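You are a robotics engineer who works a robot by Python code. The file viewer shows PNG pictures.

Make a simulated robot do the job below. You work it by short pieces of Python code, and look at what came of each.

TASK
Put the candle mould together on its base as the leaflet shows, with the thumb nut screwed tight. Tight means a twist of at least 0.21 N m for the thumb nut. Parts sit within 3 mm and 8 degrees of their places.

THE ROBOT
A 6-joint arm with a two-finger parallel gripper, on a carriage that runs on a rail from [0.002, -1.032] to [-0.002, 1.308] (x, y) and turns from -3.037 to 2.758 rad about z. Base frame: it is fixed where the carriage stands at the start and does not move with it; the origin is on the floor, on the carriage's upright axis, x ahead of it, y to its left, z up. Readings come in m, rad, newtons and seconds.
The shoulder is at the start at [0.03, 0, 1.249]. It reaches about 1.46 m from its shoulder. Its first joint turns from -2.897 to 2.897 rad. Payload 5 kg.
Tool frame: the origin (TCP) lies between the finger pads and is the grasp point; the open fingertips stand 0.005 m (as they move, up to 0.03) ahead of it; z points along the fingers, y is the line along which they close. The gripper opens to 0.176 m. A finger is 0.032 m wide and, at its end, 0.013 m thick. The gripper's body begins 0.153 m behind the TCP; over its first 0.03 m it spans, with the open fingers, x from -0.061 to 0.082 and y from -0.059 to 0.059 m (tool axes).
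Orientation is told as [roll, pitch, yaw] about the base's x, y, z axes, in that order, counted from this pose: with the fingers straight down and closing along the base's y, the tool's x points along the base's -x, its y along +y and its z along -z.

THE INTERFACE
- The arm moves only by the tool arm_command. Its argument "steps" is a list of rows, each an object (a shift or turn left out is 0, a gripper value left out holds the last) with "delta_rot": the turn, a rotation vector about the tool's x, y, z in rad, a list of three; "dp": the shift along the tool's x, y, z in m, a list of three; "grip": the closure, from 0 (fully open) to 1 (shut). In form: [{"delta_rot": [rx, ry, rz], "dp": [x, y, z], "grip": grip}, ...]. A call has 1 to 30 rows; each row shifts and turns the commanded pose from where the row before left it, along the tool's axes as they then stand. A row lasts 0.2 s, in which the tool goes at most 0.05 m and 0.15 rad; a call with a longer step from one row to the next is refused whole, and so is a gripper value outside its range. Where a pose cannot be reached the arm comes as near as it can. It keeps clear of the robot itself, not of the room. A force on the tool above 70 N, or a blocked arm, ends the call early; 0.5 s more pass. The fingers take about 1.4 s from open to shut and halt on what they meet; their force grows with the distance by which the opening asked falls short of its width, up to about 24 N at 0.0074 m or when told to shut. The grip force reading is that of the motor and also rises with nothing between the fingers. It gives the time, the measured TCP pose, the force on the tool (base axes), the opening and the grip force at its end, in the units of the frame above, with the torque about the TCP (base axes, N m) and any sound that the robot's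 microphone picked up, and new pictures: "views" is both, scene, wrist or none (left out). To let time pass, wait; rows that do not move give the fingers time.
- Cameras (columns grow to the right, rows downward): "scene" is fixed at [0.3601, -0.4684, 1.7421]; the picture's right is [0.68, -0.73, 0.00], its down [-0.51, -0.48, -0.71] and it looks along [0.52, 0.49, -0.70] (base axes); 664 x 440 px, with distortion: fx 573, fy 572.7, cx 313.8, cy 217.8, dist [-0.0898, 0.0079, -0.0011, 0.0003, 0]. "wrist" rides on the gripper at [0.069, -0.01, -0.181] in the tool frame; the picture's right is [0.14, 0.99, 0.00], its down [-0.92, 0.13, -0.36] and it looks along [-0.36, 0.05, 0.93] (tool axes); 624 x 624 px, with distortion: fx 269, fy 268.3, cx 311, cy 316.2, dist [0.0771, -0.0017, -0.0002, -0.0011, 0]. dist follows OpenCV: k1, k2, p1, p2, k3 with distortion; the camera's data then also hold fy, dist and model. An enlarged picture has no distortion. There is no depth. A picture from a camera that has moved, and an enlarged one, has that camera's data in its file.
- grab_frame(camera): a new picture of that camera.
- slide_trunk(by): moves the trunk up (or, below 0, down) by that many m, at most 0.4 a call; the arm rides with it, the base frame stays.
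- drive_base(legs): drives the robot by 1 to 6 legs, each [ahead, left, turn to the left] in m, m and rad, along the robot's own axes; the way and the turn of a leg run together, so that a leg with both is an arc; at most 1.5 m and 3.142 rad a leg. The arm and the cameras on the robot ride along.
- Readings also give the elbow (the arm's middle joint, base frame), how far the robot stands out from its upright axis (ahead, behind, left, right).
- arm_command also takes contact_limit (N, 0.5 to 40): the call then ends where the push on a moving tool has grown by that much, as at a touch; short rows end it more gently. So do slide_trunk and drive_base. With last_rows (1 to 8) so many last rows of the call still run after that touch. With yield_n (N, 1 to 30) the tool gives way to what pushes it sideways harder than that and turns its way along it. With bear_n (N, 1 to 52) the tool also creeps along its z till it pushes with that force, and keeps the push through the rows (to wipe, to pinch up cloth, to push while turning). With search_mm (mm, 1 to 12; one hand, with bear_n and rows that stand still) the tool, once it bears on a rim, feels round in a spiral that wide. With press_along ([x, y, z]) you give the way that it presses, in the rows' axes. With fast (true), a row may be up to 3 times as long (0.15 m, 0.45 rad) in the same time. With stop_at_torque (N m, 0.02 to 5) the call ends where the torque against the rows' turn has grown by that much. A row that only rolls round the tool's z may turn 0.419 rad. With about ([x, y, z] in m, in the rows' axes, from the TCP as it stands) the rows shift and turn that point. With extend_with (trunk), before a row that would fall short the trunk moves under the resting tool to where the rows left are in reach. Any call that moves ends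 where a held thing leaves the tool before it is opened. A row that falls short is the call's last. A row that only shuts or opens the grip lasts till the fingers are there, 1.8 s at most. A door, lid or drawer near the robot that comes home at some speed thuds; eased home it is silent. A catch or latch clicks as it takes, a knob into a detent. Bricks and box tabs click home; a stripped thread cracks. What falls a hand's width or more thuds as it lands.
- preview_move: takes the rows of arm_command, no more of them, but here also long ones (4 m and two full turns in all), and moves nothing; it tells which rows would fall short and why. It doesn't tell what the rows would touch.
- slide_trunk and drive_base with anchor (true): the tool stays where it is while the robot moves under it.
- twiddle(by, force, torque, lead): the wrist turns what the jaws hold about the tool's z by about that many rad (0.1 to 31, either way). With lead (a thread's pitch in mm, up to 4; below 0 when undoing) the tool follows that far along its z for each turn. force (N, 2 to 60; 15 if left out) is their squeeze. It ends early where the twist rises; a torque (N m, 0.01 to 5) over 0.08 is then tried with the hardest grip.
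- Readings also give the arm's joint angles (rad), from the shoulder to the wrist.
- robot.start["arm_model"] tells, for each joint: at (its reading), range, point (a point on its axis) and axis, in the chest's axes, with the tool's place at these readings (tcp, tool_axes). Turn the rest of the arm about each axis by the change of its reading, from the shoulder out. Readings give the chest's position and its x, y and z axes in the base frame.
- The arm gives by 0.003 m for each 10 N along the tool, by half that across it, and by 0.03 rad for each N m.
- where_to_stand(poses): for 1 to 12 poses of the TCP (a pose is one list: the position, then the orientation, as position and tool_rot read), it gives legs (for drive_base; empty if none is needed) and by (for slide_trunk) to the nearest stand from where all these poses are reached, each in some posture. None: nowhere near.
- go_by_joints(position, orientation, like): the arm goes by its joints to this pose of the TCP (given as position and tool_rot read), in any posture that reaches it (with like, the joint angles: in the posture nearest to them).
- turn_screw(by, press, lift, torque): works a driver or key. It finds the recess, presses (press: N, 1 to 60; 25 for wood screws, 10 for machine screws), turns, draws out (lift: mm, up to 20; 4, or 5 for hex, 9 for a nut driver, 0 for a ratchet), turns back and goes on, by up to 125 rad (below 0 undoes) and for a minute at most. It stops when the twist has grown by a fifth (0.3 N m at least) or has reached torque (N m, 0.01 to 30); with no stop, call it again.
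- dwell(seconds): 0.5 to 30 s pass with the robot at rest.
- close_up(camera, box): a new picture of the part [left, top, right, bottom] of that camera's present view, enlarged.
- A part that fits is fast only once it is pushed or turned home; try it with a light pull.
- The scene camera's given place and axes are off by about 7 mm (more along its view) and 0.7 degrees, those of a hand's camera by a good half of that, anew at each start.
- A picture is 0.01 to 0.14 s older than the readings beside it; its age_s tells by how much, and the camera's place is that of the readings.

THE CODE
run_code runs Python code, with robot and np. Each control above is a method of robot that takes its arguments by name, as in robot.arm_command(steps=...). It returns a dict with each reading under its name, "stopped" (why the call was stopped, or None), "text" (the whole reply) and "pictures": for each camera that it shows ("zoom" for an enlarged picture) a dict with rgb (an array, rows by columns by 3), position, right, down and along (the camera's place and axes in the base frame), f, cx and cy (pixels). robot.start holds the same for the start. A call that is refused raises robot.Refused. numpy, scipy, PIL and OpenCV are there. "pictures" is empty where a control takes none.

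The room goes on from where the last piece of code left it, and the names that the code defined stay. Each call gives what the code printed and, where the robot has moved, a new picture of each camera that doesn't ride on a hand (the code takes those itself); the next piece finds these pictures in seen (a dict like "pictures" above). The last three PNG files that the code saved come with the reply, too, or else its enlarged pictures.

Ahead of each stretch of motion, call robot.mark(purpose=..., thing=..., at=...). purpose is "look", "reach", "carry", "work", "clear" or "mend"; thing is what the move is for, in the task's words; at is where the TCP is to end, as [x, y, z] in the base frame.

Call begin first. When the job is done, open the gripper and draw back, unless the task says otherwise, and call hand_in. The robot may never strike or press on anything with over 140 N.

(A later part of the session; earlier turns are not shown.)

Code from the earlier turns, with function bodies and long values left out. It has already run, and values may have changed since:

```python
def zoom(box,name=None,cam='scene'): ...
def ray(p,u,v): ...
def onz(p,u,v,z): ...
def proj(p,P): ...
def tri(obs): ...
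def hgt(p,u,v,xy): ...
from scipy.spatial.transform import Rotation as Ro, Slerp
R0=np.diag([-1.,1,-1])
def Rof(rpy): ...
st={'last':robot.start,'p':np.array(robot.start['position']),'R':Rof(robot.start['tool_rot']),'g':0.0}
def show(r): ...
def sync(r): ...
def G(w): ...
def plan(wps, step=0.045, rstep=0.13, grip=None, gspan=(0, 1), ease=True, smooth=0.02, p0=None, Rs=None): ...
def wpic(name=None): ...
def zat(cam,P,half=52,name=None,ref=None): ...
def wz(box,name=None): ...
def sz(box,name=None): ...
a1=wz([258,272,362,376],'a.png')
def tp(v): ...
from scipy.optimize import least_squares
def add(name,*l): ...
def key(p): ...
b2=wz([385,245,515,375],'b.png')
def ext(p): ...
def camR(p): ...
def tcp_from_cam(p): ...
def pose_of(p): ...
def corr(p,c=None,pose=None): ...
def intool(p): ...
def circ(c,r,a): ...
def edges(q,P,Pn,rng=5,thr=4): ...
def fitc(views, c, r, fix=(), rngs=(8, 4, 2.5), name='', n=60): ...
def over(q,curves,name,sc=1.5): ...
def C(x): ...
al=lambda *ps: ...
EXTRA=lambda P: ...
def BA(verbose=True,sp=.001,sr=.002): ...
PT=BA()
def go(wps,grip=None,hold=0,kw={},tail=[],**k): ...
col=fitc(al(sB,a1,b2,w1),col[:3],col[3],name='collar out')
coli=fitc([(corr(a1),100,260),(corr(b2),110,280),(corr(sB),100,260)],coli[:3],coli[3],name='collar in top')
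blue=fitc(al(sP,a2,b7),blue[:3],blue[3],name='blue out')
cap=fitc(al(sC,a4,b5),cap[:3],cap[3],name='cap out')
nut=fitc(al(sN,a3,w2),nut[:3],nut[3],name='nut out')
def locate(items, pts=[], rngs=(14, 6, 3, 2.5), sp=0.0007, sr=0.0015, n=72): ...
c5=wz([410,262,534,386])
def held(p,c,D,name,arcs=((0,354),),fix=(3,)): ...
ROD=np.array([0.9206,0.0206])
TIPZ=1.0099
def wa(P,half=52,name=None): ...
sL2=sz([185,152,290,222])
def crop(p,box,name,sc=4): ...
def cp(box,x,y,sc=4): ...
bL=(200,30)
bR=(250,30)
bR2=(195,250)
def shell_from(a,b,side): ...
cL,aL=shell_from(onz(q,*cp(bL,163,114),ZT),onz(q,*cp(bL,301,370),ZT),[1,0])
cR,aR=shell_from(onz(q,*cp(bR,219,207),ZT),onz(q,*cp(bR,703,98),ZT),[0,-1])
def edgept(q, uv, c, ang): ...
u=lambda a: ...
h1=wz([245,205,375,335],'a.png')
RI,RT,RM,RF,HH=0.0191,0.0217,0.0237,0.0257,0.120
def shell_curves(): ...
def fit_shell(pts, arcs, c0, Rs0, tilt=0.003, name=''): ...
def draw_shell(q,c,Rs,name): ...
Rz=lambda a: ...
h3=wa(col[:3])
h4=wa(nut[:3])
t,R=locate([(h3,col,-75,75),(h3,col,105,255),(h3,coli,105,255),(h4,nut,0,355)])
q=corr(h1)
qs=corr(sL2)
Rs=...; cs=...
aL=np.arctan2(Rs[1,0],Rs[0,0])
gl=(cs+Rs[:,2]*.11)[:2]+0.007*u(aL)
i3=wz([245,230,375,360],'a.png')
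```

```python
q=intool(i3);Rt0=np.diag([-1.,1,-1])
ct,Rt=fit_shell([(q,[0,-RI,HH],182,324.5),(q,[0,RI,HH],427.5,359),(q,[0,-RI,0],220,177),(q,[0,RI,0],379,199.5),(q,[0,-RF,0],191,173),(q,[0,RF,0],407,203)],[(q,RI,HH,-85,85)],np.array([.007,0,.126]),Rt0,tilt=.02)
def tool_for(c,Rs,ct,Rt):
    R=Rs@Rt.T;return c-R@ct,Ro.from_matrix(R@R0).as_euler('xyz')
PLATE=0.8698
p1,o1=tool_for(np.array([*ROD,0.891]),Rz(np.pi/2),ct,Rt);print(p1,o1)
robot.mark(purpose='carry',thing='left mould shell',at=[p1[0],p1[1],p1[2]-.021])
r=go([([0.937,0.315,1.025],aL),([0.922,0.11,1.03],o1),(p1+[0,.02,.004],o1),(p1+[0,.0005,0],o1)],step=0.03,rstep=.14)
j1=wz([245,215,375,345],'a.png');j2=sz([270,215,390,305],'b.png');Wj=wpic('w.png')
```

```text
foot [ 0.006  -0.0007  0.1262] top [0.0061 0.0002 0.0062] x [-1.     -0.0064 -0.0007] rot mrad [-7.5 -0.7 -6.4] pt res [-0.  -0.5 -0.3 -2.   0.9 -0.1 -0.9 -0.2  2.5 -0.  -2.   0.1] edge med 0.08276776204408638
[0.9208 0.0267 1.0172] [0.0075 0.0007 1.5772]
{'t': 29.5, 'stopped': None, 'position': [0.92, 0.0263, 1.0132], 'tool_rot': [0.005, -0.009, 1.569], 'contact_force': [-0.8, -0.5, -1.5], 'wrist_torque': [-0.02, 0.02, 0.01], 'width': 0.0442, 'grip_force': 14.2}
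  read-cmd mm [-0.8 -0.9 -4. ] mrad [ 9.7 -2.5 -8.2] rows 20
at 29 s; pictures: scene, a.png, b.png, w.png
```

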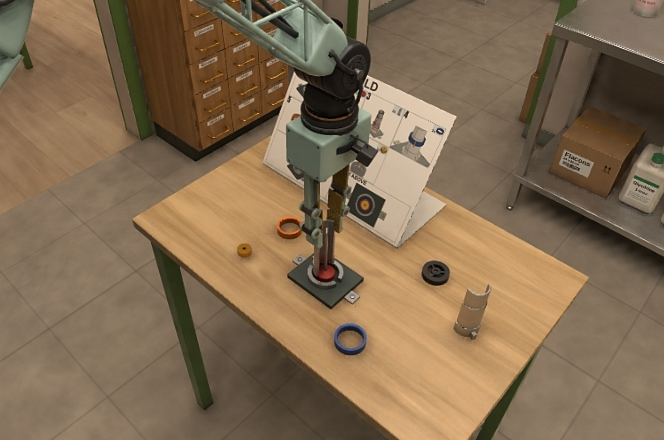

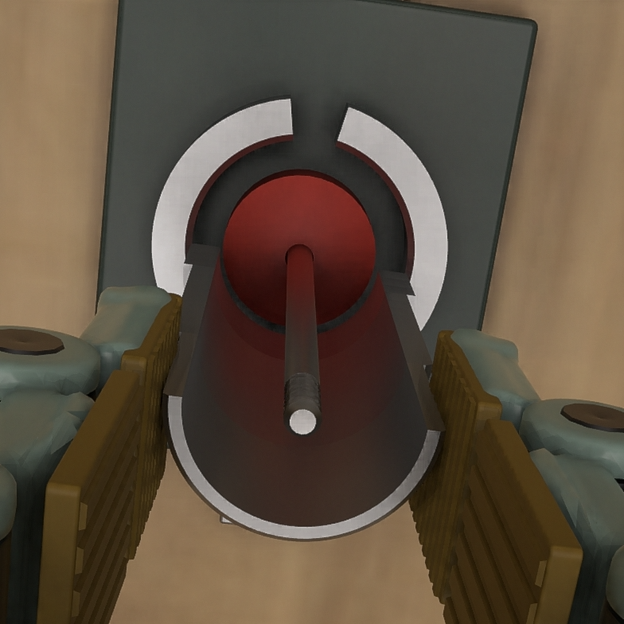

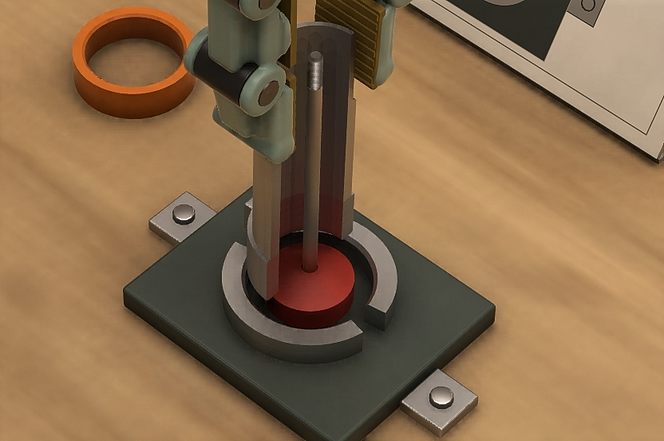

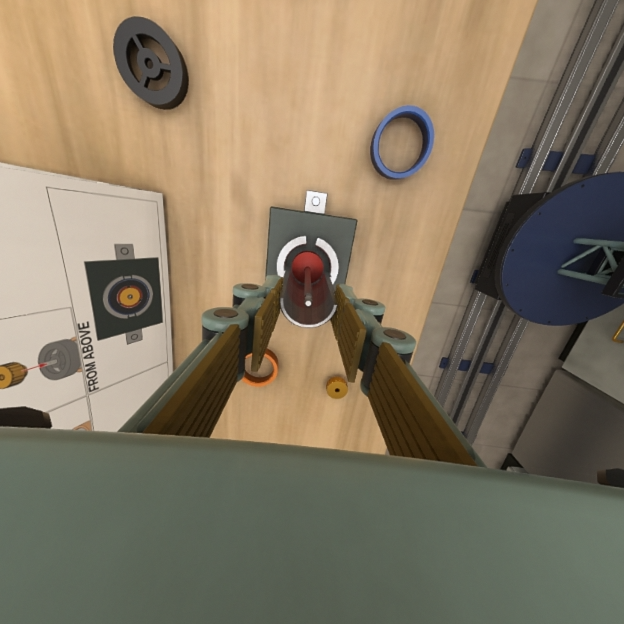

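```python
j3=wa(blue[:3]);j4=wa(nut[:3]);j5=wa(cap[:3],half=60)
t,R=locate([(j1,col,-78,10),(j1,col,170,258),(j1,coli,-78,0),(j1,coli,180,258),(j3,blue,0,355),(j4,nut,0,355),(j5,cap,0,355),(j1,np.r_[ROD,TIPZ,.00195],0,355)],pts=[(j1,PT['c4'],291,98.5),(j1,PT['c3'],349,107)],rngs=(8,4,2.5))
q=corr(j1);qs=corr(j2)
cs,Rs=fit_shell([(q,[0,-RI,HH],182,396),(q,[0,RI,HH],427.5,430.5),(q,[0,-RF,0],191,244),(q,[0,RF,0],407,274),(q,[0,-RI,0],220,248),(q,[0,RI,0],379,270.5)],[(q,RI,HH,-85,85)],t+R@ct,R@Rt,tilt=.02)
print('foot-rod mm',(cs[:2]-ROD)*1e3,'lean',Rs[:,2],'heading',np.degrees(np.arctan2(Rs[1,0],Rs[0,0])))
print('by rigid hold',t+R@ct,(R@Rt)[:,2])
draw_shell(q,cs,Rs,'a.png');draw_shell(qs,cs,Rs,'b.png')
```

```text
true [0.9204 0.026  1.0133] [ 0.0056 -0.0096  1.5675] -prior [ 1.  -0.3  0.   1.   0.8 -1.2] -cmd [-0.4 -1.2 -3.9] [10.3 -1.9 -9.7] n 576 med 0.13
 foot [0.9204 0.0212 0.887 ] top [0.9202 0.02   1.007 ] x [0.0097 0.9999 0.0097] rot mrad [-0.1  0.6 -0. ] pt res [-0.2 -0.4 -0.2 -2.   2.3 -0.  -1.9  0.2  0.8 -0.1 -0.8 -0.2] edge med 0.08123820286103449
foot-rod mm [-0.1691  0.5524] lean [-0.0021 -0.0096  1.    ] heading 89.44656792629354
by rigid hold [0.9204 0.0212 0.8871] [-0.002  -0.0102  0.9999]
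at 29 s; pictures: a.png, b.png
```

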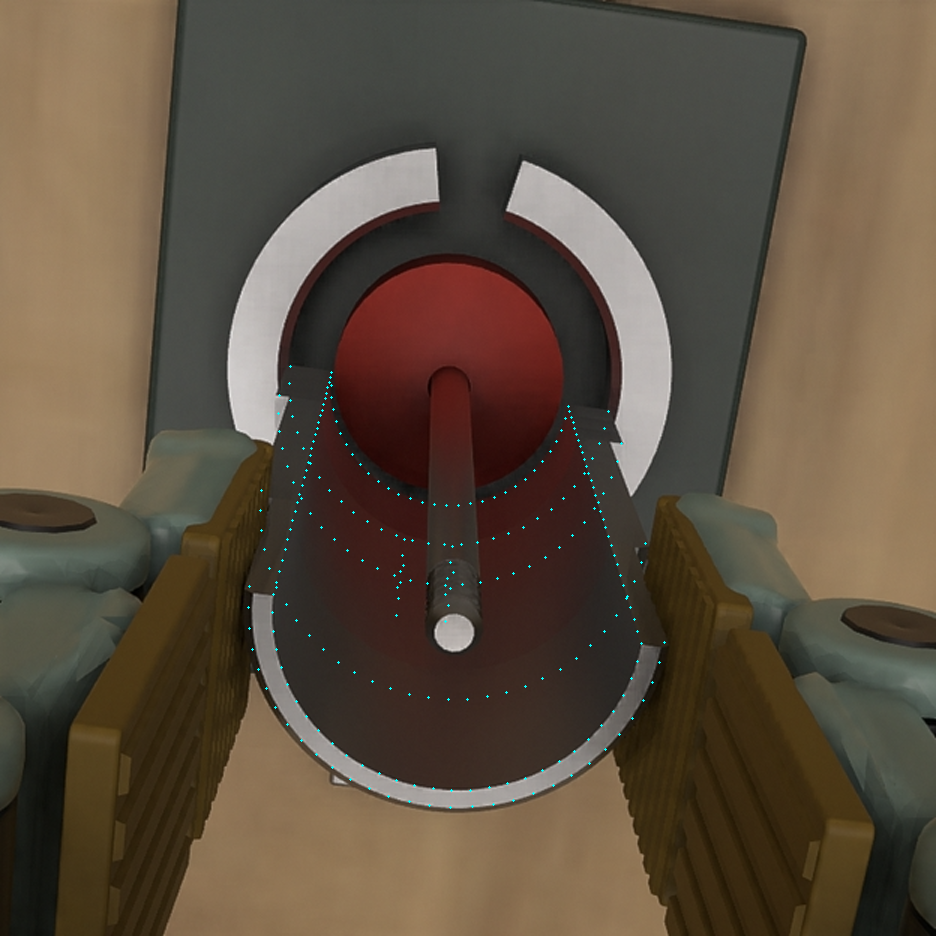

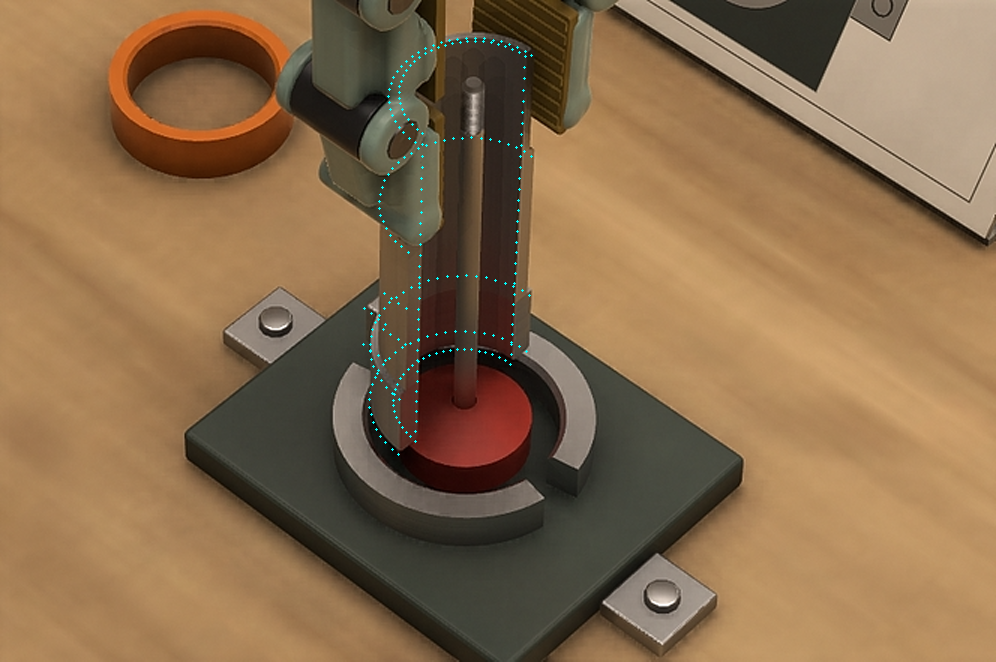

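```python
st['cp'],st['cR']=t,R
ct,Rt=R.T@(cs-t),R.T@Rs
pa,oa=tool_for(np.array([ROD[0],ROD[1]+.0002,0.885]),Rz(np.pi/2),ct,Rt)
pb,ob=tool_for(np.array([ROD[0],ROD[1]+.0002,PLATE-.002]),Rz(np.pi/2),ct,Rt)
r=go([(pa,oa),(pb,ob)],step=0.003,rstep=.01,kw=dict(contact_limit=5))
k1=wz([245,215,375,345],'a.png');k2=sz([270,215,390,305],'b.png')
```

```text
{'t': 31.6, 'stopped': None, 'position': [0.9188, 0.0269, 0.9956], 'tool_rot': [0.007, -0.001, 1.583], 'contact_force': [0.1, -0.4, 2.0], 'wrist_torque': [0.05, -0.05, 0.01], 'width': 0.0442, 'grip_force': 13.8}
  read-cmd mm [-2.   0.1  1.5] mrad [ 1.1 -0.6  5.8] rows 9
at 32 s; pictures: scene, a.png, b.png
```

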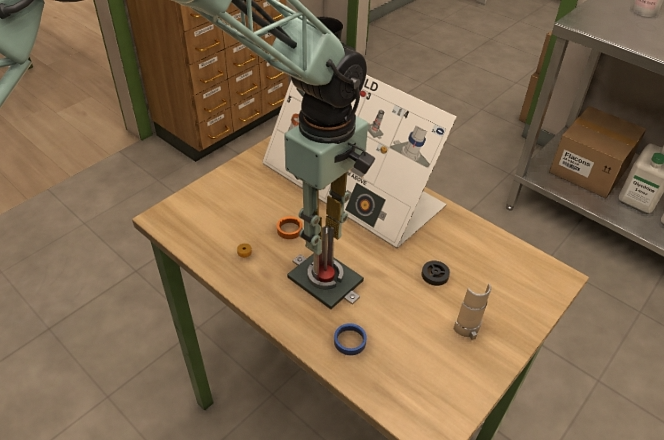

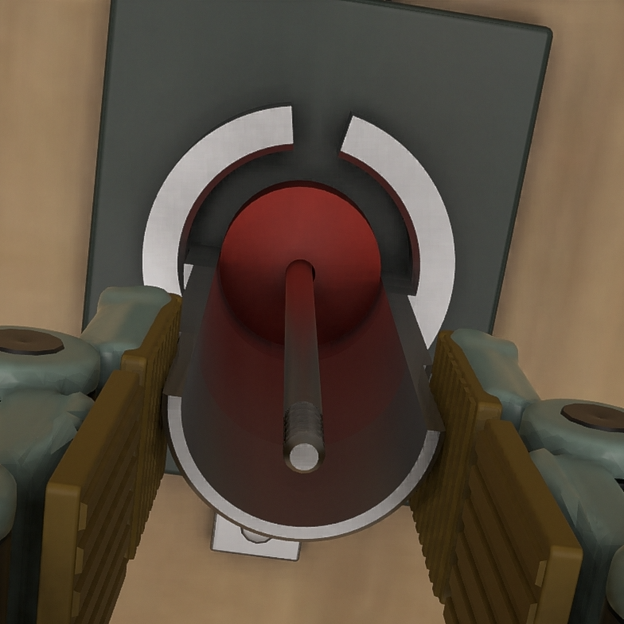

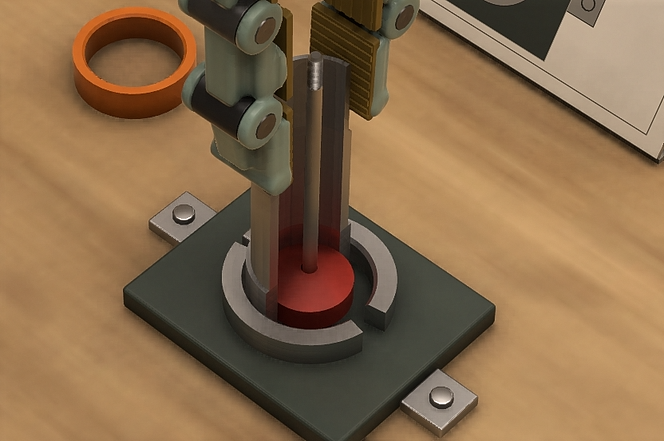

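```python
k3=wa(blue[:3]);k4=wa(nut[:3])
t,R=locate([(k1,col,-78,10),(k1,col,170,258),(k1,coli,-78,0),(k1,coli,180,258),(k3,blue,0,355),(k4,nut,0,355),(k1,np.r_[ROD,TIPZ,.00195],0,355)],rngs=(8,4,2.5))
print('foot',t+R@ct,(R@Rt)[:,2],(R@Rt)[:,0])
st['cp'],st['cR']=t-[0,0,.0008],R
robot.mark(purpose='clear',thing='left mould shell',at=[t[0],t[1],1.06])
r=go([],tail=[{'grip':G(0.066)}])
gr=cR[:2]+0.009*u(aR);yR=aR+np.pi
robot.mark(purpose='reach',thing='right mould shell',at=[gr[0],gr[1],0.984])
r=go([([t[0],t[1],1.055],np.pi/2),([0.935,-0.02,1.07],1.5),([gr[0]-.008,gr[1]+.025,1.06],yR),([*gr,1.03],yR)],step=0.04)
l1=wz([245,205,375,335],'a.png');l2=sz([420,275,525,345],'b.png');l3=sz([270,215,390,305],'c.png')
```

```text
true [0.9202 0.0269 0.995 ] [ 0.0071 -0.001   1.5833] -prior [ 0.7 -0.  -0.2 -0.7  1.1 -0.5] -cmd [-0.6  0.1  1. ] [ 1.1 -0.5  6.1] n 496 med 0.11
foot [0.9201 0.021  0.8688] [-0.0005 -0.0011  1.    ] [-0.0061  1.      0.0011]
{'t': 32.4, 'stopped': None, 'position': [0.92, 0.0256, 0.9932], 'tool_rot': [0.007, -0.002, 1.583], 'contact_force': [0.5, 0.0, -0.1], 'wrist_torque': [-0.05, 0.01, 0.0], 'width': 0.0665, 'grip_force': 0.1}
  read-cmd mm [-0.2 -1.3 -1. ] mrad [ 1.  -0.1 -0.3] rows 1
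{'t': 35.1, 'stopped': None, 'position': [1.0112, -0.2593, 1.0302], 'tool_rot': [0.007, -0.005, 1.023], 'contact_force': [0.4, 0.6, 0.2], 'wrist_torque': [-0.03, -0.03, 0.03], 'width': 0.0665, 'grip_force': 0.1}
  read-cmd mm [-2.7  0.4  0.2] mrad [7.9 3.4 2.6] rows 11
at 35 s; pictures: scene, a.png, b.png, c.png
```

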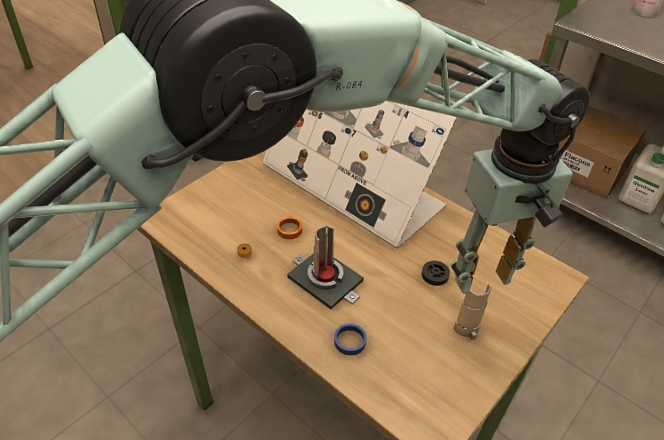

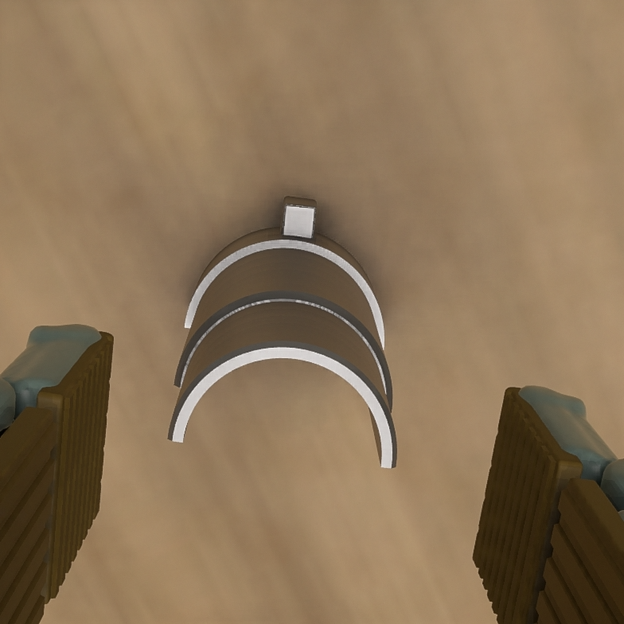

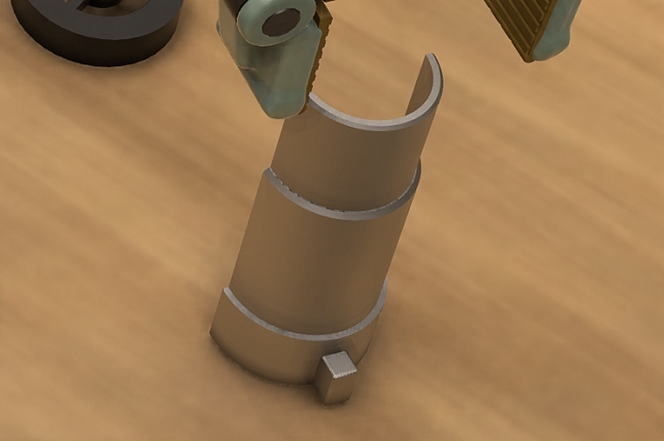

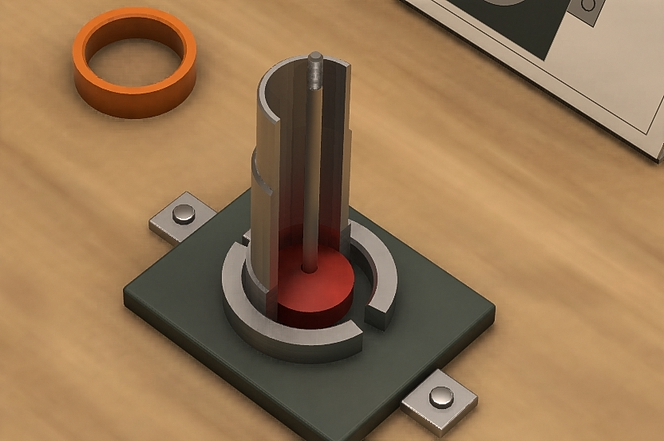

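```python
l4=wa(cap[:3],half=60)
t,R=locate([(l4,cap,0,355),(l1,np.r_[cR[:2],.9778,RI],-205,-38),(l1,np.r_[cR[:2],.881,RF],-205,-38)],pts=[(l1,cR+RI*np.r_[u(aR+np.pi/2),0],183,443),(l1,cR-RI*np.r_[u(aR+np.pi/2),0],381,467)],rngs=(6,3,2.5))
q=corr(l1);qs=corr(l2)
cs,Rs=fit_shell([(q,[0,RI,HH],183,443),(q,[0,-RI,HH],381,467),(q,[0,RF,.023],185,327),(qs,[0,RI,HH],*cp(bR,703,98)),(qs,[0,-RF,.023],*cp(bR2,111,153))],[(q,RI,HH,-85,85),(q,RF,.023,15,85),(q,RF,.023,-60,-15)],np.array([*cR[:2],.858]),Rz(aR))
print('heading',np.degrees(np.arctan2(Rs[1,0],Rs[0,0])))
for uv in[(285,206),(315,208.5)]: print(Rs.T@(onz(q,*uv,cs[2]+.015)-cs))
draw_shell(q,cs,Rs,'a.png')
```

```text
true [ 1.0125 -0.2583  1.029 ] [ 0.0085 -0.0075  1.0251] -prior [ 0.8  0.7 -1.6  3.   0.7  2.5] -cmd [-1.4  1.4 -1. ] [10.8  3.3  4.6] n 217 med 0.41
 foot [ 1.0185 -0.2522  0.8578] top [ 1.0185 -0.252   0.9778] x [-0.5174 -0.8558  0.0018] rot mrad [ 0.8 -1.8  6.6] pt res [-1.5  0.5 -0.2  1.5  0.1 -0.9 -0.1 -0.4  0.6  1.4] edge med 0.168625613387767
heading -121.15501915354852
[0.0325 0.0039 0.0149]
[ 0.033  -0.0038  0.0149]
at 35 s; pictures: a.png
```

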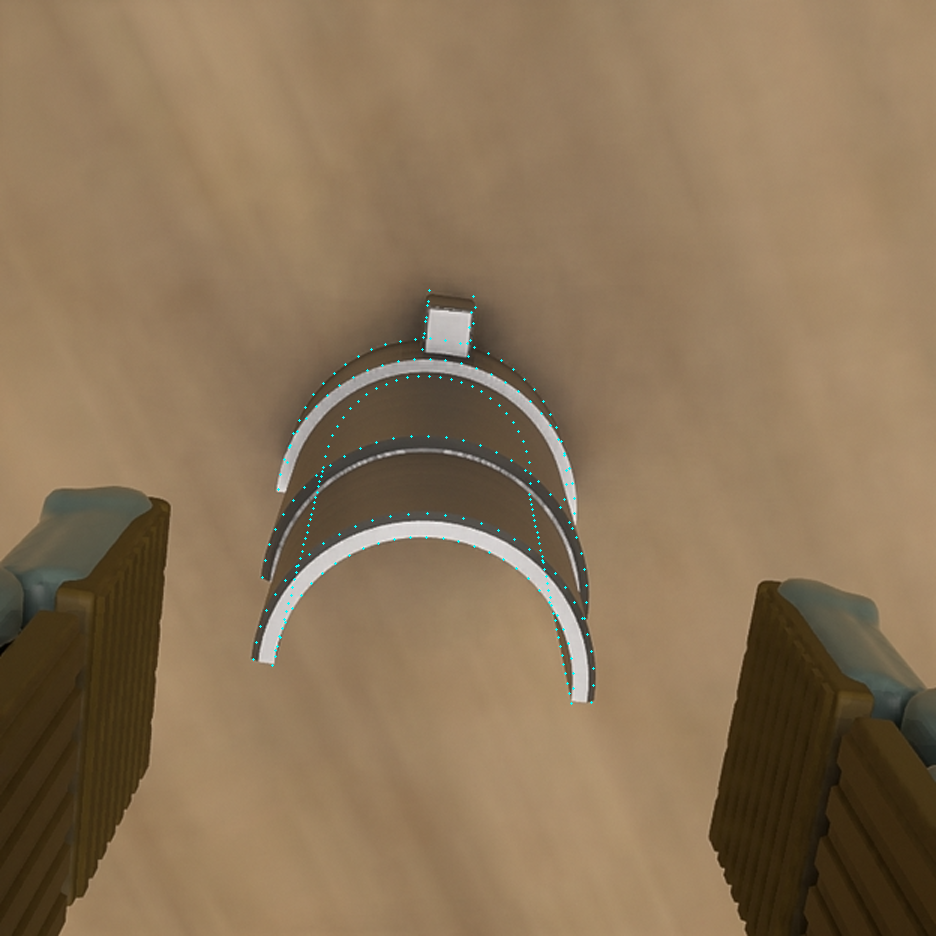

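```python
st['cp'],st['cR']=t,Ro.from_matrix(np.array([R,R,st['cR']])).mean().as_matrix()
aR=np.arctan2(Rs[1,0],Rs[0,0]);yR=aR+np.pi;gr=cs[:2]+0.009*u(aR)
r=go([([*gr,0.990],yR)],grip=G(0.056),step=0.02)
m1=wz([245,230,375,360],'a.png')
q=intool(m1);Rt0=np.diag([1.,-1,-1])
ct,Rt=st['R'].T@(cs-st['p']),st['R'].T@Rs
draw_shell(q,ct,Rt,'b.png');print(ct)
```

```text
{'t': 36.1, 'stopped': None, 'position': [1.0145, -0.2607, 0.9909], 'tool_rot': [-0.007, 0.009, 1.023], 'contact_force': [0.0, -0.8, 0.4], 'wrist_torque': [0.04, -0.06, 0.0], 'width': 0.0563, 'grip_force': 0.1}
  read-cmd mm [ 0.7 -0.8  0.9] mrad [-11.3  -1.3  -4. ] rows 3
[-0.0105  0.002   0.133 ]
at 36 s; pictures: scene, a.png, b.png
```

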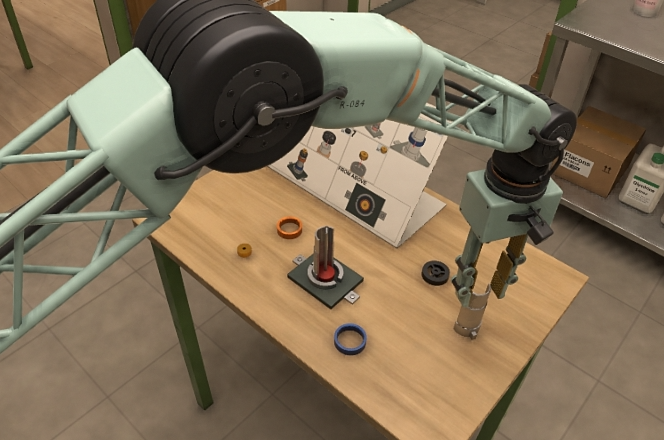

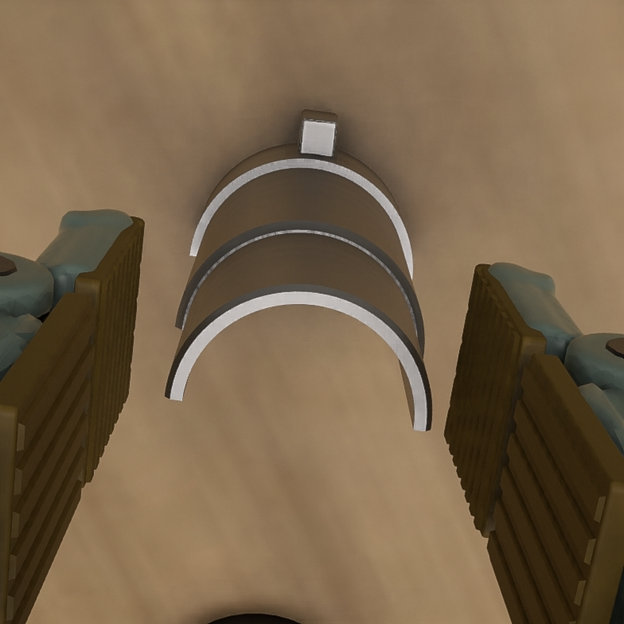

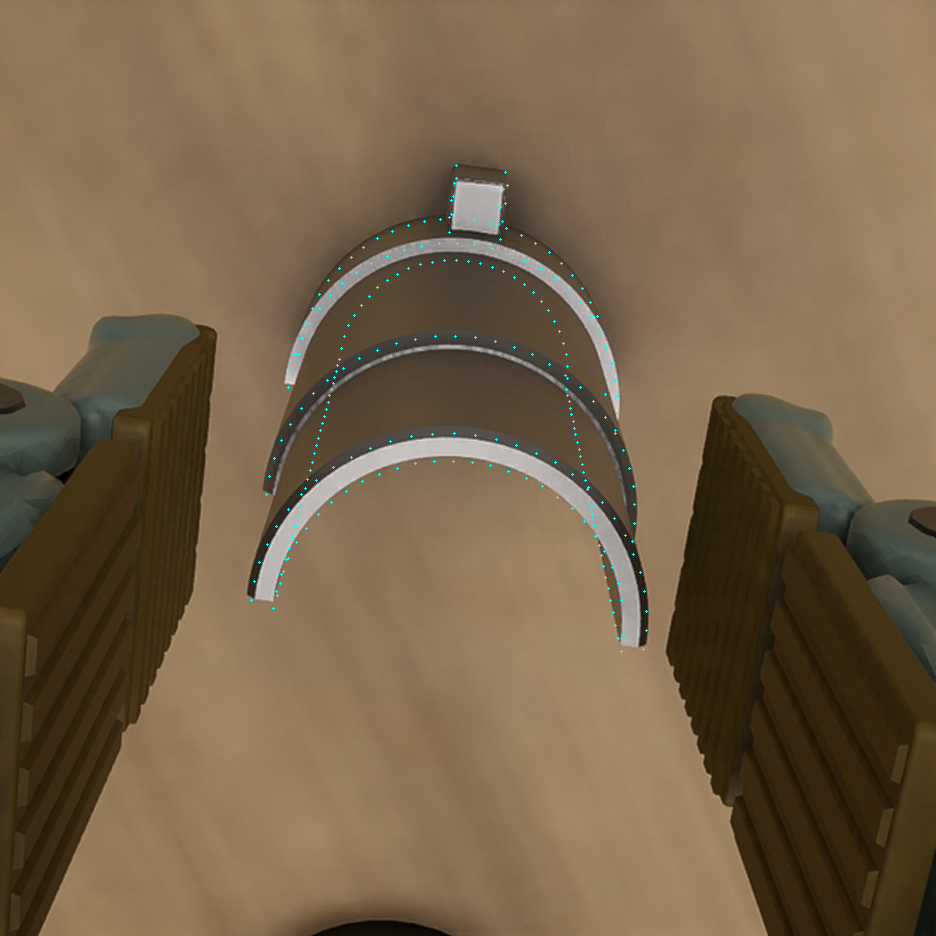

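```python
r=go([],tail=[{'grip':G(0.038)}])
m2=wz([245,230,375,360],'a.png')
```

```text
{'t': 37.2, 'stopped': None, 'position': [1.0145, -0.2605, 0.9909], 'tool_rot': [-0.007, 0.007, 1.023], 'contact_force': [0.1, 1.2, 0.3], 'wrist_torque': [0.02, -0.03, 0.05], 'width': 0.0439, 'grip_force': 14.2}
  read-cmd mm [ 0.7 -0.6  0.9] mrad [-9.6 -2.3 -4. ] rows 1
at 37 s; pictures: scene, a.png
```

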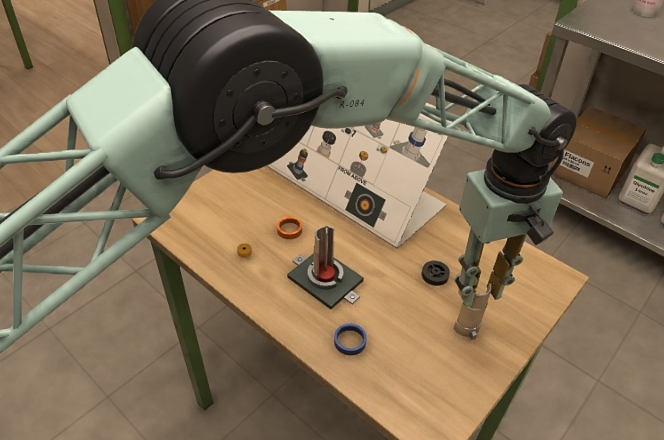

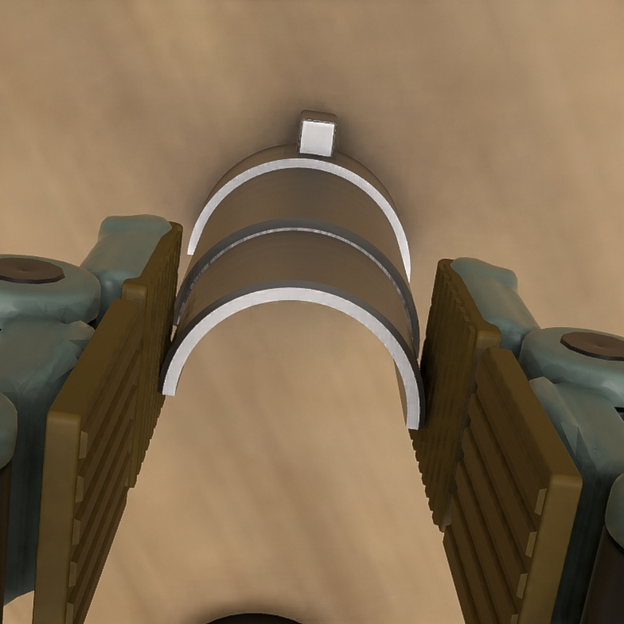

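```python
q=intool(m2)
ct,Rt=fit_shell([(q,[0,RI,HH],174,396),(q,[0,-RI,HH],407.5,428),(q,[0,RF,.023],187.5,253.5),(q,[.0328,.004,.015],302.5,120),(q,[.0328,-.004,.015],335.5,123)],[(q,RI,HH,-85,85),(q,RF,.023,15,85),(q,RF,.023,-60,-15)],ct,Rt0,tilt=.02)
p1,o1=tool_for(np.array([*ROD,0.895]),Rz(-np.pi/2),ct,Rt);print(p1,o1)
robot.mark(purpose='carry',thing='right mould shell',at=[p1[0],p1[1],p1[2]-.026])
r=go([([1.012,-0.255,1.03],yR),([0.925,-0.06,1.036],o1),(p1+[0,-.025,.002],o1),(p1+[0,-.004,0],o1)],step=0.03,rstep=.14)
n1=wz([245,205,375,335],'a.png');n2=sz([270,215,390,305],'b.png')
```

```text
foot [-0.0096  0.0012  0.1327] top [-0.0086 -0.0003  0.0127] x [0.9999 0.0059 0.0086] rot mrad [-12.6   8.6  -5.8] pt res [-0.5  1.1 -1.7  1.   0.8 -0.9 -1.4 -0.5  0.   1.6] edge med 0.186344379370153
[0.9202 0.0121 1.0278] [-0.0125  0.0086  1.5766]
{'t': 40.2, 'stopped': None, 'position': [0.921, 0.0049, 1.0275], 'tool_rot': [-0.012, 0.015, 1.575], 'contact_force': [0.3, 0.2, -0.6], 'wrist_torque': [0.03, 0.0, 0.03], 'width': 0.0439, 'grip_force': 13.5}
  read-cmd mm [ 0.8 -3.2 -0.3] mrad [-6.4  0.5 -1.6] rows 12
at 40 s; pictures: scene, a.png, b.png
```

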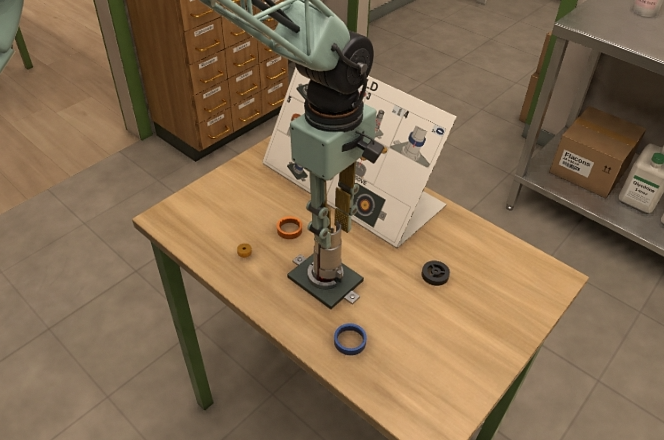

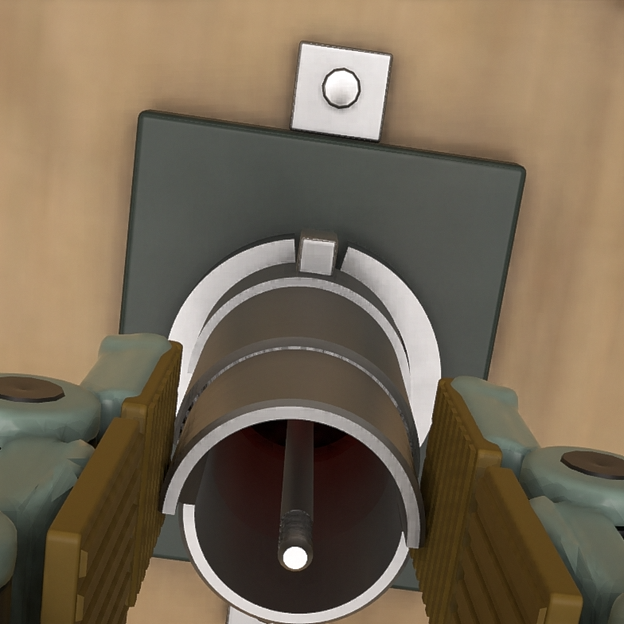

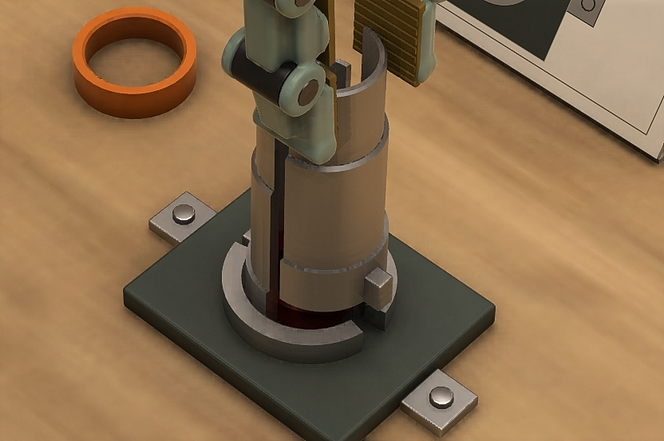

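```python
n3=wa(blue[:3]);n4=wa(nut[:3]);n5=wa(cap[:3],half=60)
t,R=locate([(n1,col,-78,-10),(n1,col,180,258),(n3,blue,0,355),(n4,nut,0,355),(n5,cap,0,355),(n1,np.r_[ROD,TIPZ,.00195],0,355)],pts=[(n1,PT['c4'],295,238.5),(n1,PT['c3'],349,246.5),(n1,PT['boltR'],341.5,89)],rngs=(8,4,2.5))
q=corr(n1);qs=corr(n2)
cs,Rs=fit_shell([(q,[0,RI,HH],174,516),(q,[0,-RI,HH],407.5,548),(q,[.0328,.004,.015],302.5,240),(q,[.0328,-.004,.015],335.5,243)],[(q,RI,HH,-85,85),(q,RF,.023,15,80),(q,RF,.023,-60,-15)],t+R@ct,R@Rt,tilt=.02)
print('foot-rod mm',(cs[:2]-ROD)*1e3,'lean',Rs[:,2],'heading',np.degrees(np.arctan2(Rs[1,0],Rs[0,0])))
s1=fitc([(q,10,170)],[*ROD,.989],RI,fix=(3,),name='shell 1 top',rngs=(5,3,2))
print(onz(q,194,505,.9892),onz(q,402,532,.9892))
draw_shell(q,cs,Rs,'a.png');draw_shell(qs,cs,Rs,'b.png')
```

```text
true [0.9216 0.0063 1.0267] [-0.012   0.0151  1.5724] -prior [ 0.3  0.5 -0.8 -1.2  0.5 -0.8] -cmd [ 1.4 -1.8 -1.1] [-6.5  0.6 -4.1] n 425 med 0.15
 foot [0.922  0.014  0.8939] top [0.922  0.0148 1.0139] x [-0.0053 -1.      0.0066] rot mrad [-0.2 -0.1 -1.2] pt res [-0.5  0.3 -1.4  0.4 -0.9 -1.6  0.5  0.5] edge med 0.17355758932183726
foot-rod mm [ 1.3546 -6.6282] lean [0.0007 0.0066 1.    ] heading -90.30432577127392
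shell 1 top c [0.9201 0.0209 0.9884] D 0.0382 n 60 med 0.05 inl 1.00
[0.9393 0.0209 0.9892] [0.901  0.0208 0.9892]
at 40 s; pictures: a.png, b.png
```

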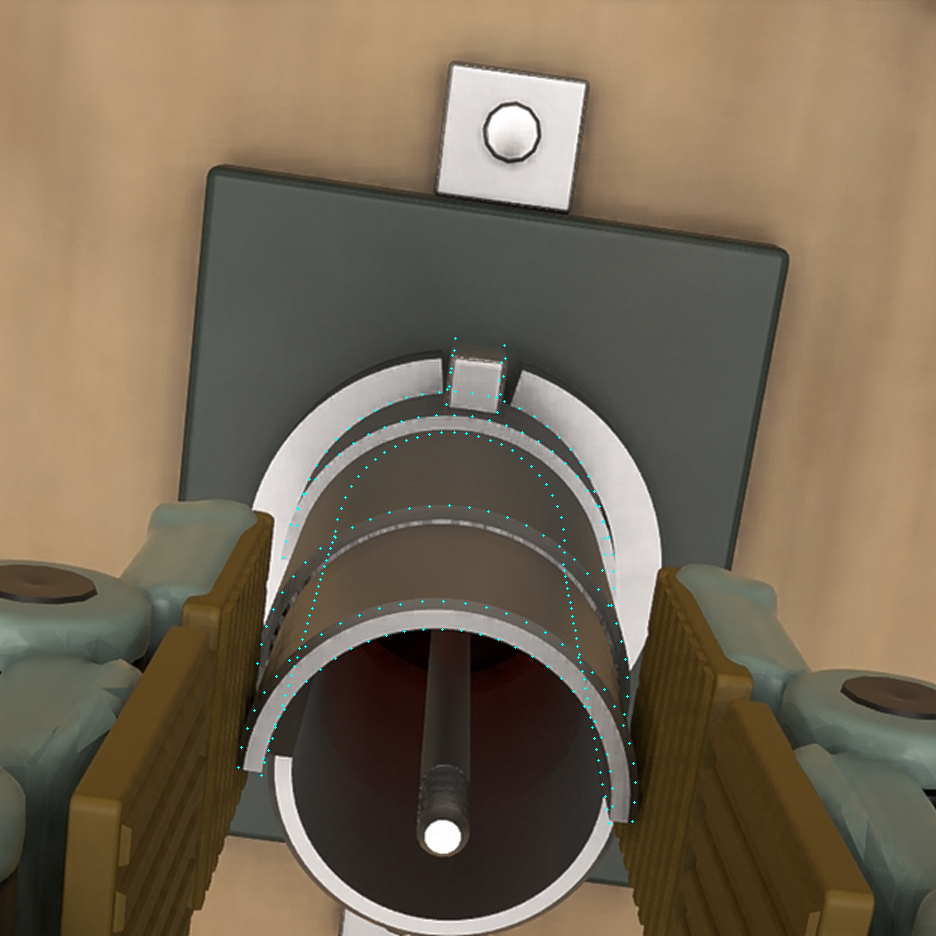

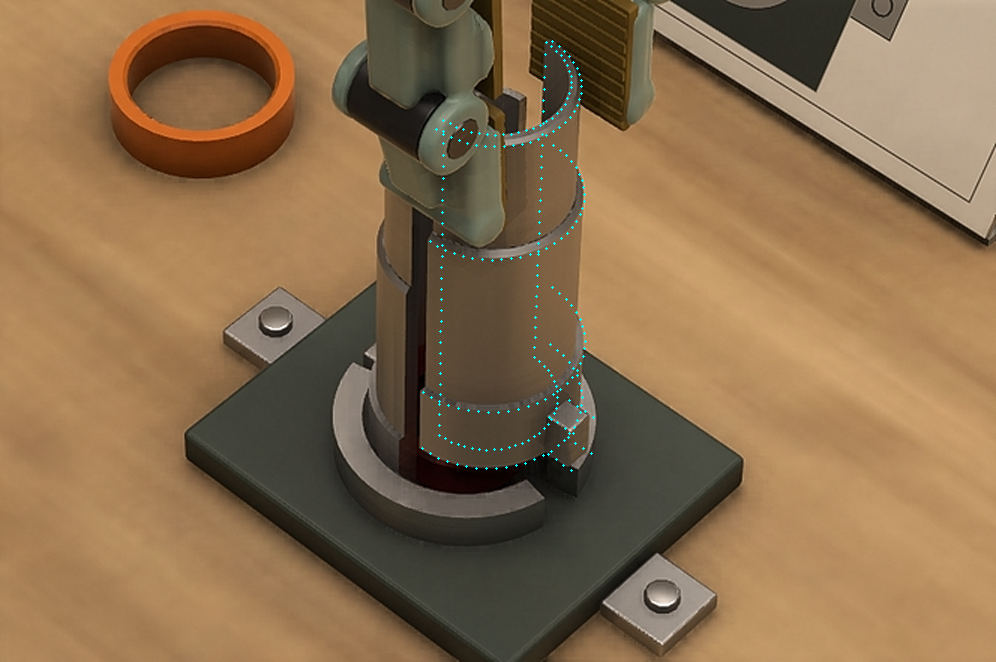

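```python
PLATE=0.8688
st['cp'],st['cR']=t,R
ct,Rt=R.T@(cs-t),R.T@Rs
Rw=Ro.from_matrix(np.array([Rs,Rz(-np.pi/2),Rz(-np.pi/2)])).mean().as_matrix()
pa,oa=tool_for(np.array([0.9204,0.0198,0.891]),Rw,ct,Rt)
r=go([(pa,oa),(pa-[0,0,.004],oa)],step=0.003,rstep=.01,kw=dict(contact_limit=5))
n1=wz([245,205,375,335],'a.png');n2=sz([270,215,390,305],'b.png')
n3=wa(blue[:3]);n4=wa(nut[:3]);n5=wa(cap[:3],half=60)
t,R=locate([(n1,col,-78,-10),(n1,col,180,258),(n3,blue,0,355),(n4,nut,0,355),(n5,cap,0,355),(n1,np.r_[ROD,TIPZ,.00195],0,355)],rngs=(8,4,2.5))
cs,Rs=t+R@ct,R@Rt
print('foot-rod mm',(cs[:2]-ROD)*1e3,cs[2],'lean',Rs[:,2],'heading',np.degrees(np.arctan2(Rs[1,0],Rs[0,0])))
```

```text
{'t': 41.7, 'stopped': None, 'position': [0.9196, 0.011, 1.0205], 'tool_rot': [-0.019, 0.011, 1.579], 'contact_force': [0.8, 0.4, 0.1], 'wrist_torque': [0.12, -0.04, 0.0], 'width': 0.0439, 'grip_force': 14.1}
  read-cmd mm [-0.4 -0.6  0.7] mrad [-0.2 -6.6  3.1] rows 5
true [0.9203 0.0121 1.0196] [-0.0185  0.0113  1.5802] -prior [ 0.6  0.4 -0.7  0.2  0.8  1.2] -cmd [ 0.3  0.5 -0.2] [-0.5 -6.1  4.3] n 424 med 0.14
foot-rod mm [ 0.8895 -0.3347] 0.8868283323553612 lean [-0.0059  0.0027  1.    ] heading -89.85747042418191
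at 42 s; pictures: scene, a.png, b.png
```

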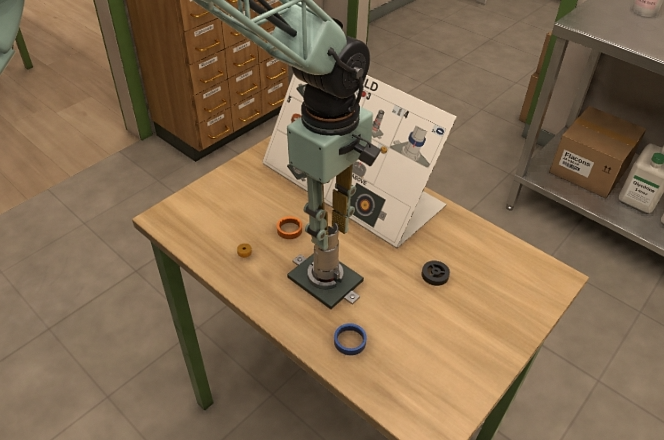

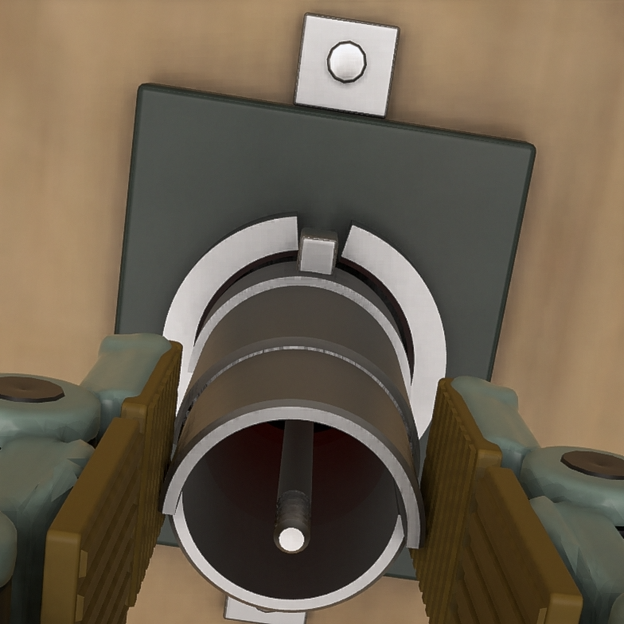

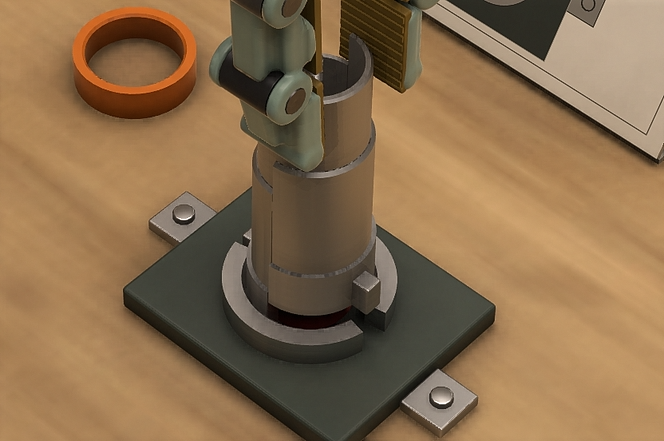

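```python
st['cp'],st['cR']=t,R
r=go([(t+[-.0006,0,-.002],None),(t+[-.0006,0,-.0195],None)],step=0.003,kw=dict(contact_limit=9))
n1=wz([245,205,375,335],'a.png');n2=sz([270,215,390,305],'b.png')
```

```text
{'t': 43.0, 'stopped': "stopped in row 4: the force on the tool changed by as much as was asked; the commanded pose now lies on the row's line, as far along as the tool got", 'position': [0.9192, 0.0119, 1.0183], 'tool_rot': [-0.019, 0.011, 1.578], 'contact_force': [-0.6, 0.4, -0.6], 'wrist_torque': [0.0, 0.0, 0.02], 'width': 0.0439, 'grip_force': 14.7}
  read-cmd mm [-0.5 -0.2 18.2] mrad [ 0.3 -0.5 -2.2] rows 8
t: 43.0
position: [0.9192, 0.0119, 1.0183]
tool_rot: [-0.019, 0.011, 1.578]
contact_force: [-0.6, 0.4, -0.6]
wrist_torque: [0.0, 0.0, 0.02]
width: 0.0439
grip_force: 14.7
joint angles: [-0.017, 0.841, 0.0, 1.501, -0.017, 0.778, -1.548]
elbow: [0.5432, 0.0085, 1.6459]
joints allow a turn about the tool's z of: [4.538, -1.396]
trunk travel left (down, up): [-0.216, 0.134]
robot x, y, heading: [0.0035, 0.0011, 0.001]
stands out: [0.975, 0.247, 1.538, 1.262]
chest position: [0.0004, -0.0009, 1.2487]
chest axes: [[1.0, 0.0001, 0.0], [-0.0001, 1.0, 0.0], [0.0, 0.0, 1.0]]
stopped in row 4: the force
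at 43 s; pictures: scene, a.png, b.png
```

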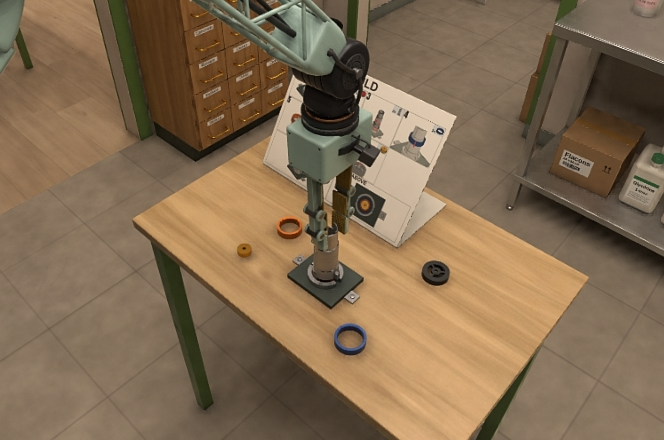

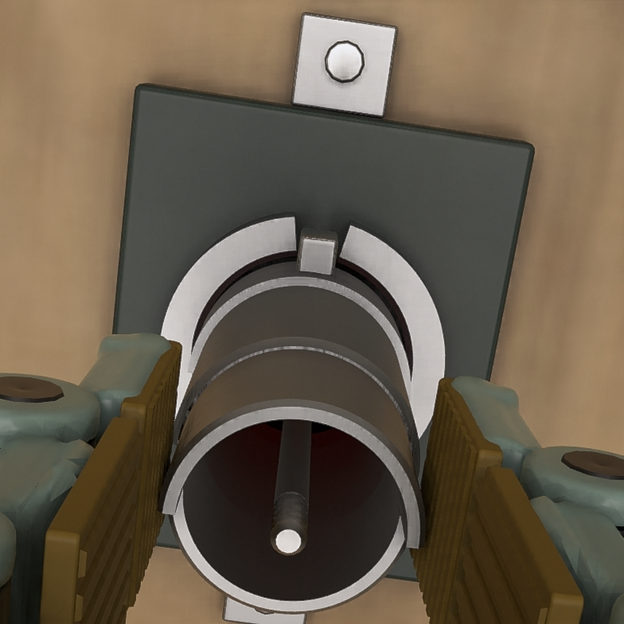

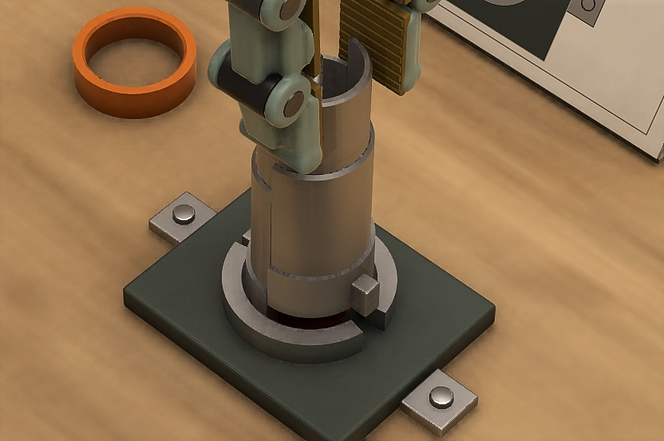

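```python
def loc90(name='a.png',extra=[]):
    n1=wz([245,205,375,335],name);n3=wa(blue[:3]);n4=wa(nut[:3]);n5=wa(cap[:3],half=60)
    t,R=locate([(n1,col,-78,-20),(n1,col,190,258),(n3,blue,0,355),(n4,nut,0,355),(n5,cap,0,355),(n1,np.r_[ROD,TIPZ,.00195],0,355)],rngs=(8,4,2.5))
    cs,Rs=t+R@ct,R@Rt
    print('foot-rod mm',(cs[:2]-ROD)*1e3,cs[2],'lean',Rs[:,2],'heading',np.degrees(np.arctan2(Rs[1,0],Rs[0,0])))
    print('pad corners',t+R@[-.016,.022,.030],t+R@[-.016,-.022,.030])
    return t,R,n1
t,R,n1=loc90()
s1=fitc([(corr(n1),20,160)],[*ROD,.9886],RI,fix=(2,3),name='shell 1 top',rngs=(5,3,2))
ci=fitc([(corr(a1),-70,70),(corr(b2),-70,70),(corr(c5),-70,70)],[*ROD,.8802],.0264,fix=(0,1),name='collar inner wall',rngs=(3,2))
st['cp'],st['cR']=t,R
Rw=Ro.from_euler('x',np.radians(4.3)).as_matrix()@Rz(-np.pi/2)
pa,oa=tool_for(np.array([0.9204,0.0203,0.8875]),Rw,ct,Rt);print(pa,oa)
robot.mark(purpose='carry',thing='right mould shell',at=[pa[0],pa[1],pa[2]-.016])
r=go([(pa,oa)],step=0.004,rstep=.025,kw=dict(contact_limit=6))
t,R,n1=loc90();n2=sz([270,215,390,305],'b.png')
```

```text
true [0.9198 0.0121 1.0185] [-0.0192  0.0117  1.5778] -prior [ 0.2  0.7 -0.1 -0.4  0.8 -0.3] -cmd [0.6 0.2 0.2] [-0.7 -0.2 -0.2] n 423 med 0.14
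foot-rod mm [ 0.4849 -0.3489] 0.8857057544690743 lean [-0.0065  0.003   1.    ] heading -89.99631299755526
pad corners [0.8983 0.0276 0.9879] [0.9423 0.0279 0.9887]
shell 1 top c [0.9205 0.0209 0.9886] D 0.0382 n 60 med 0.06 inl 1.00
collar inner wall c [0.9206 0.0206 0.8799] D 0.0529 n 151 med 0.13 inl 1.00
[0.92   0.0018 1.0192] [-0.0132 -0.0665  1.5778]
{'t': 44.4, 'stopped': None, 'position': [0.9202, 0.0008, 1.0194], 'tool_rot': [-0.01, -0.063, 1.58], 'contact_force': [-0.4, -0.6, -1.5], 'wrist_torque': [0.01, -0.04, 0.02], 'width': 0.0439, 'grip_force': 14.1}
  read-cmd mm [ 0.2 -1.   0.2] mrad [-3.5  3.2  2.4] rows 5
true [0.9199 0.0018 1.0196] [-0.01   -0.0637  1.5789] -prior [ 0.1  0.6 -0.3 -0.3  0.2 -0.2] -cmd [-0.1 -0.1  0.3] [-2.8  3.2  1.4] n 422 med 0.14
foot-rod mm [-0.7603 -0.7314] 0.887777139038306 lean [ 0.0033 -0.0722  0.9974] heading -89.93618335267956
pad corners [0.8981 0.0195 0.9904] [0.9421 0.0198 0.9909]
at 44 s; pictures: scene, a.png, b.png
```

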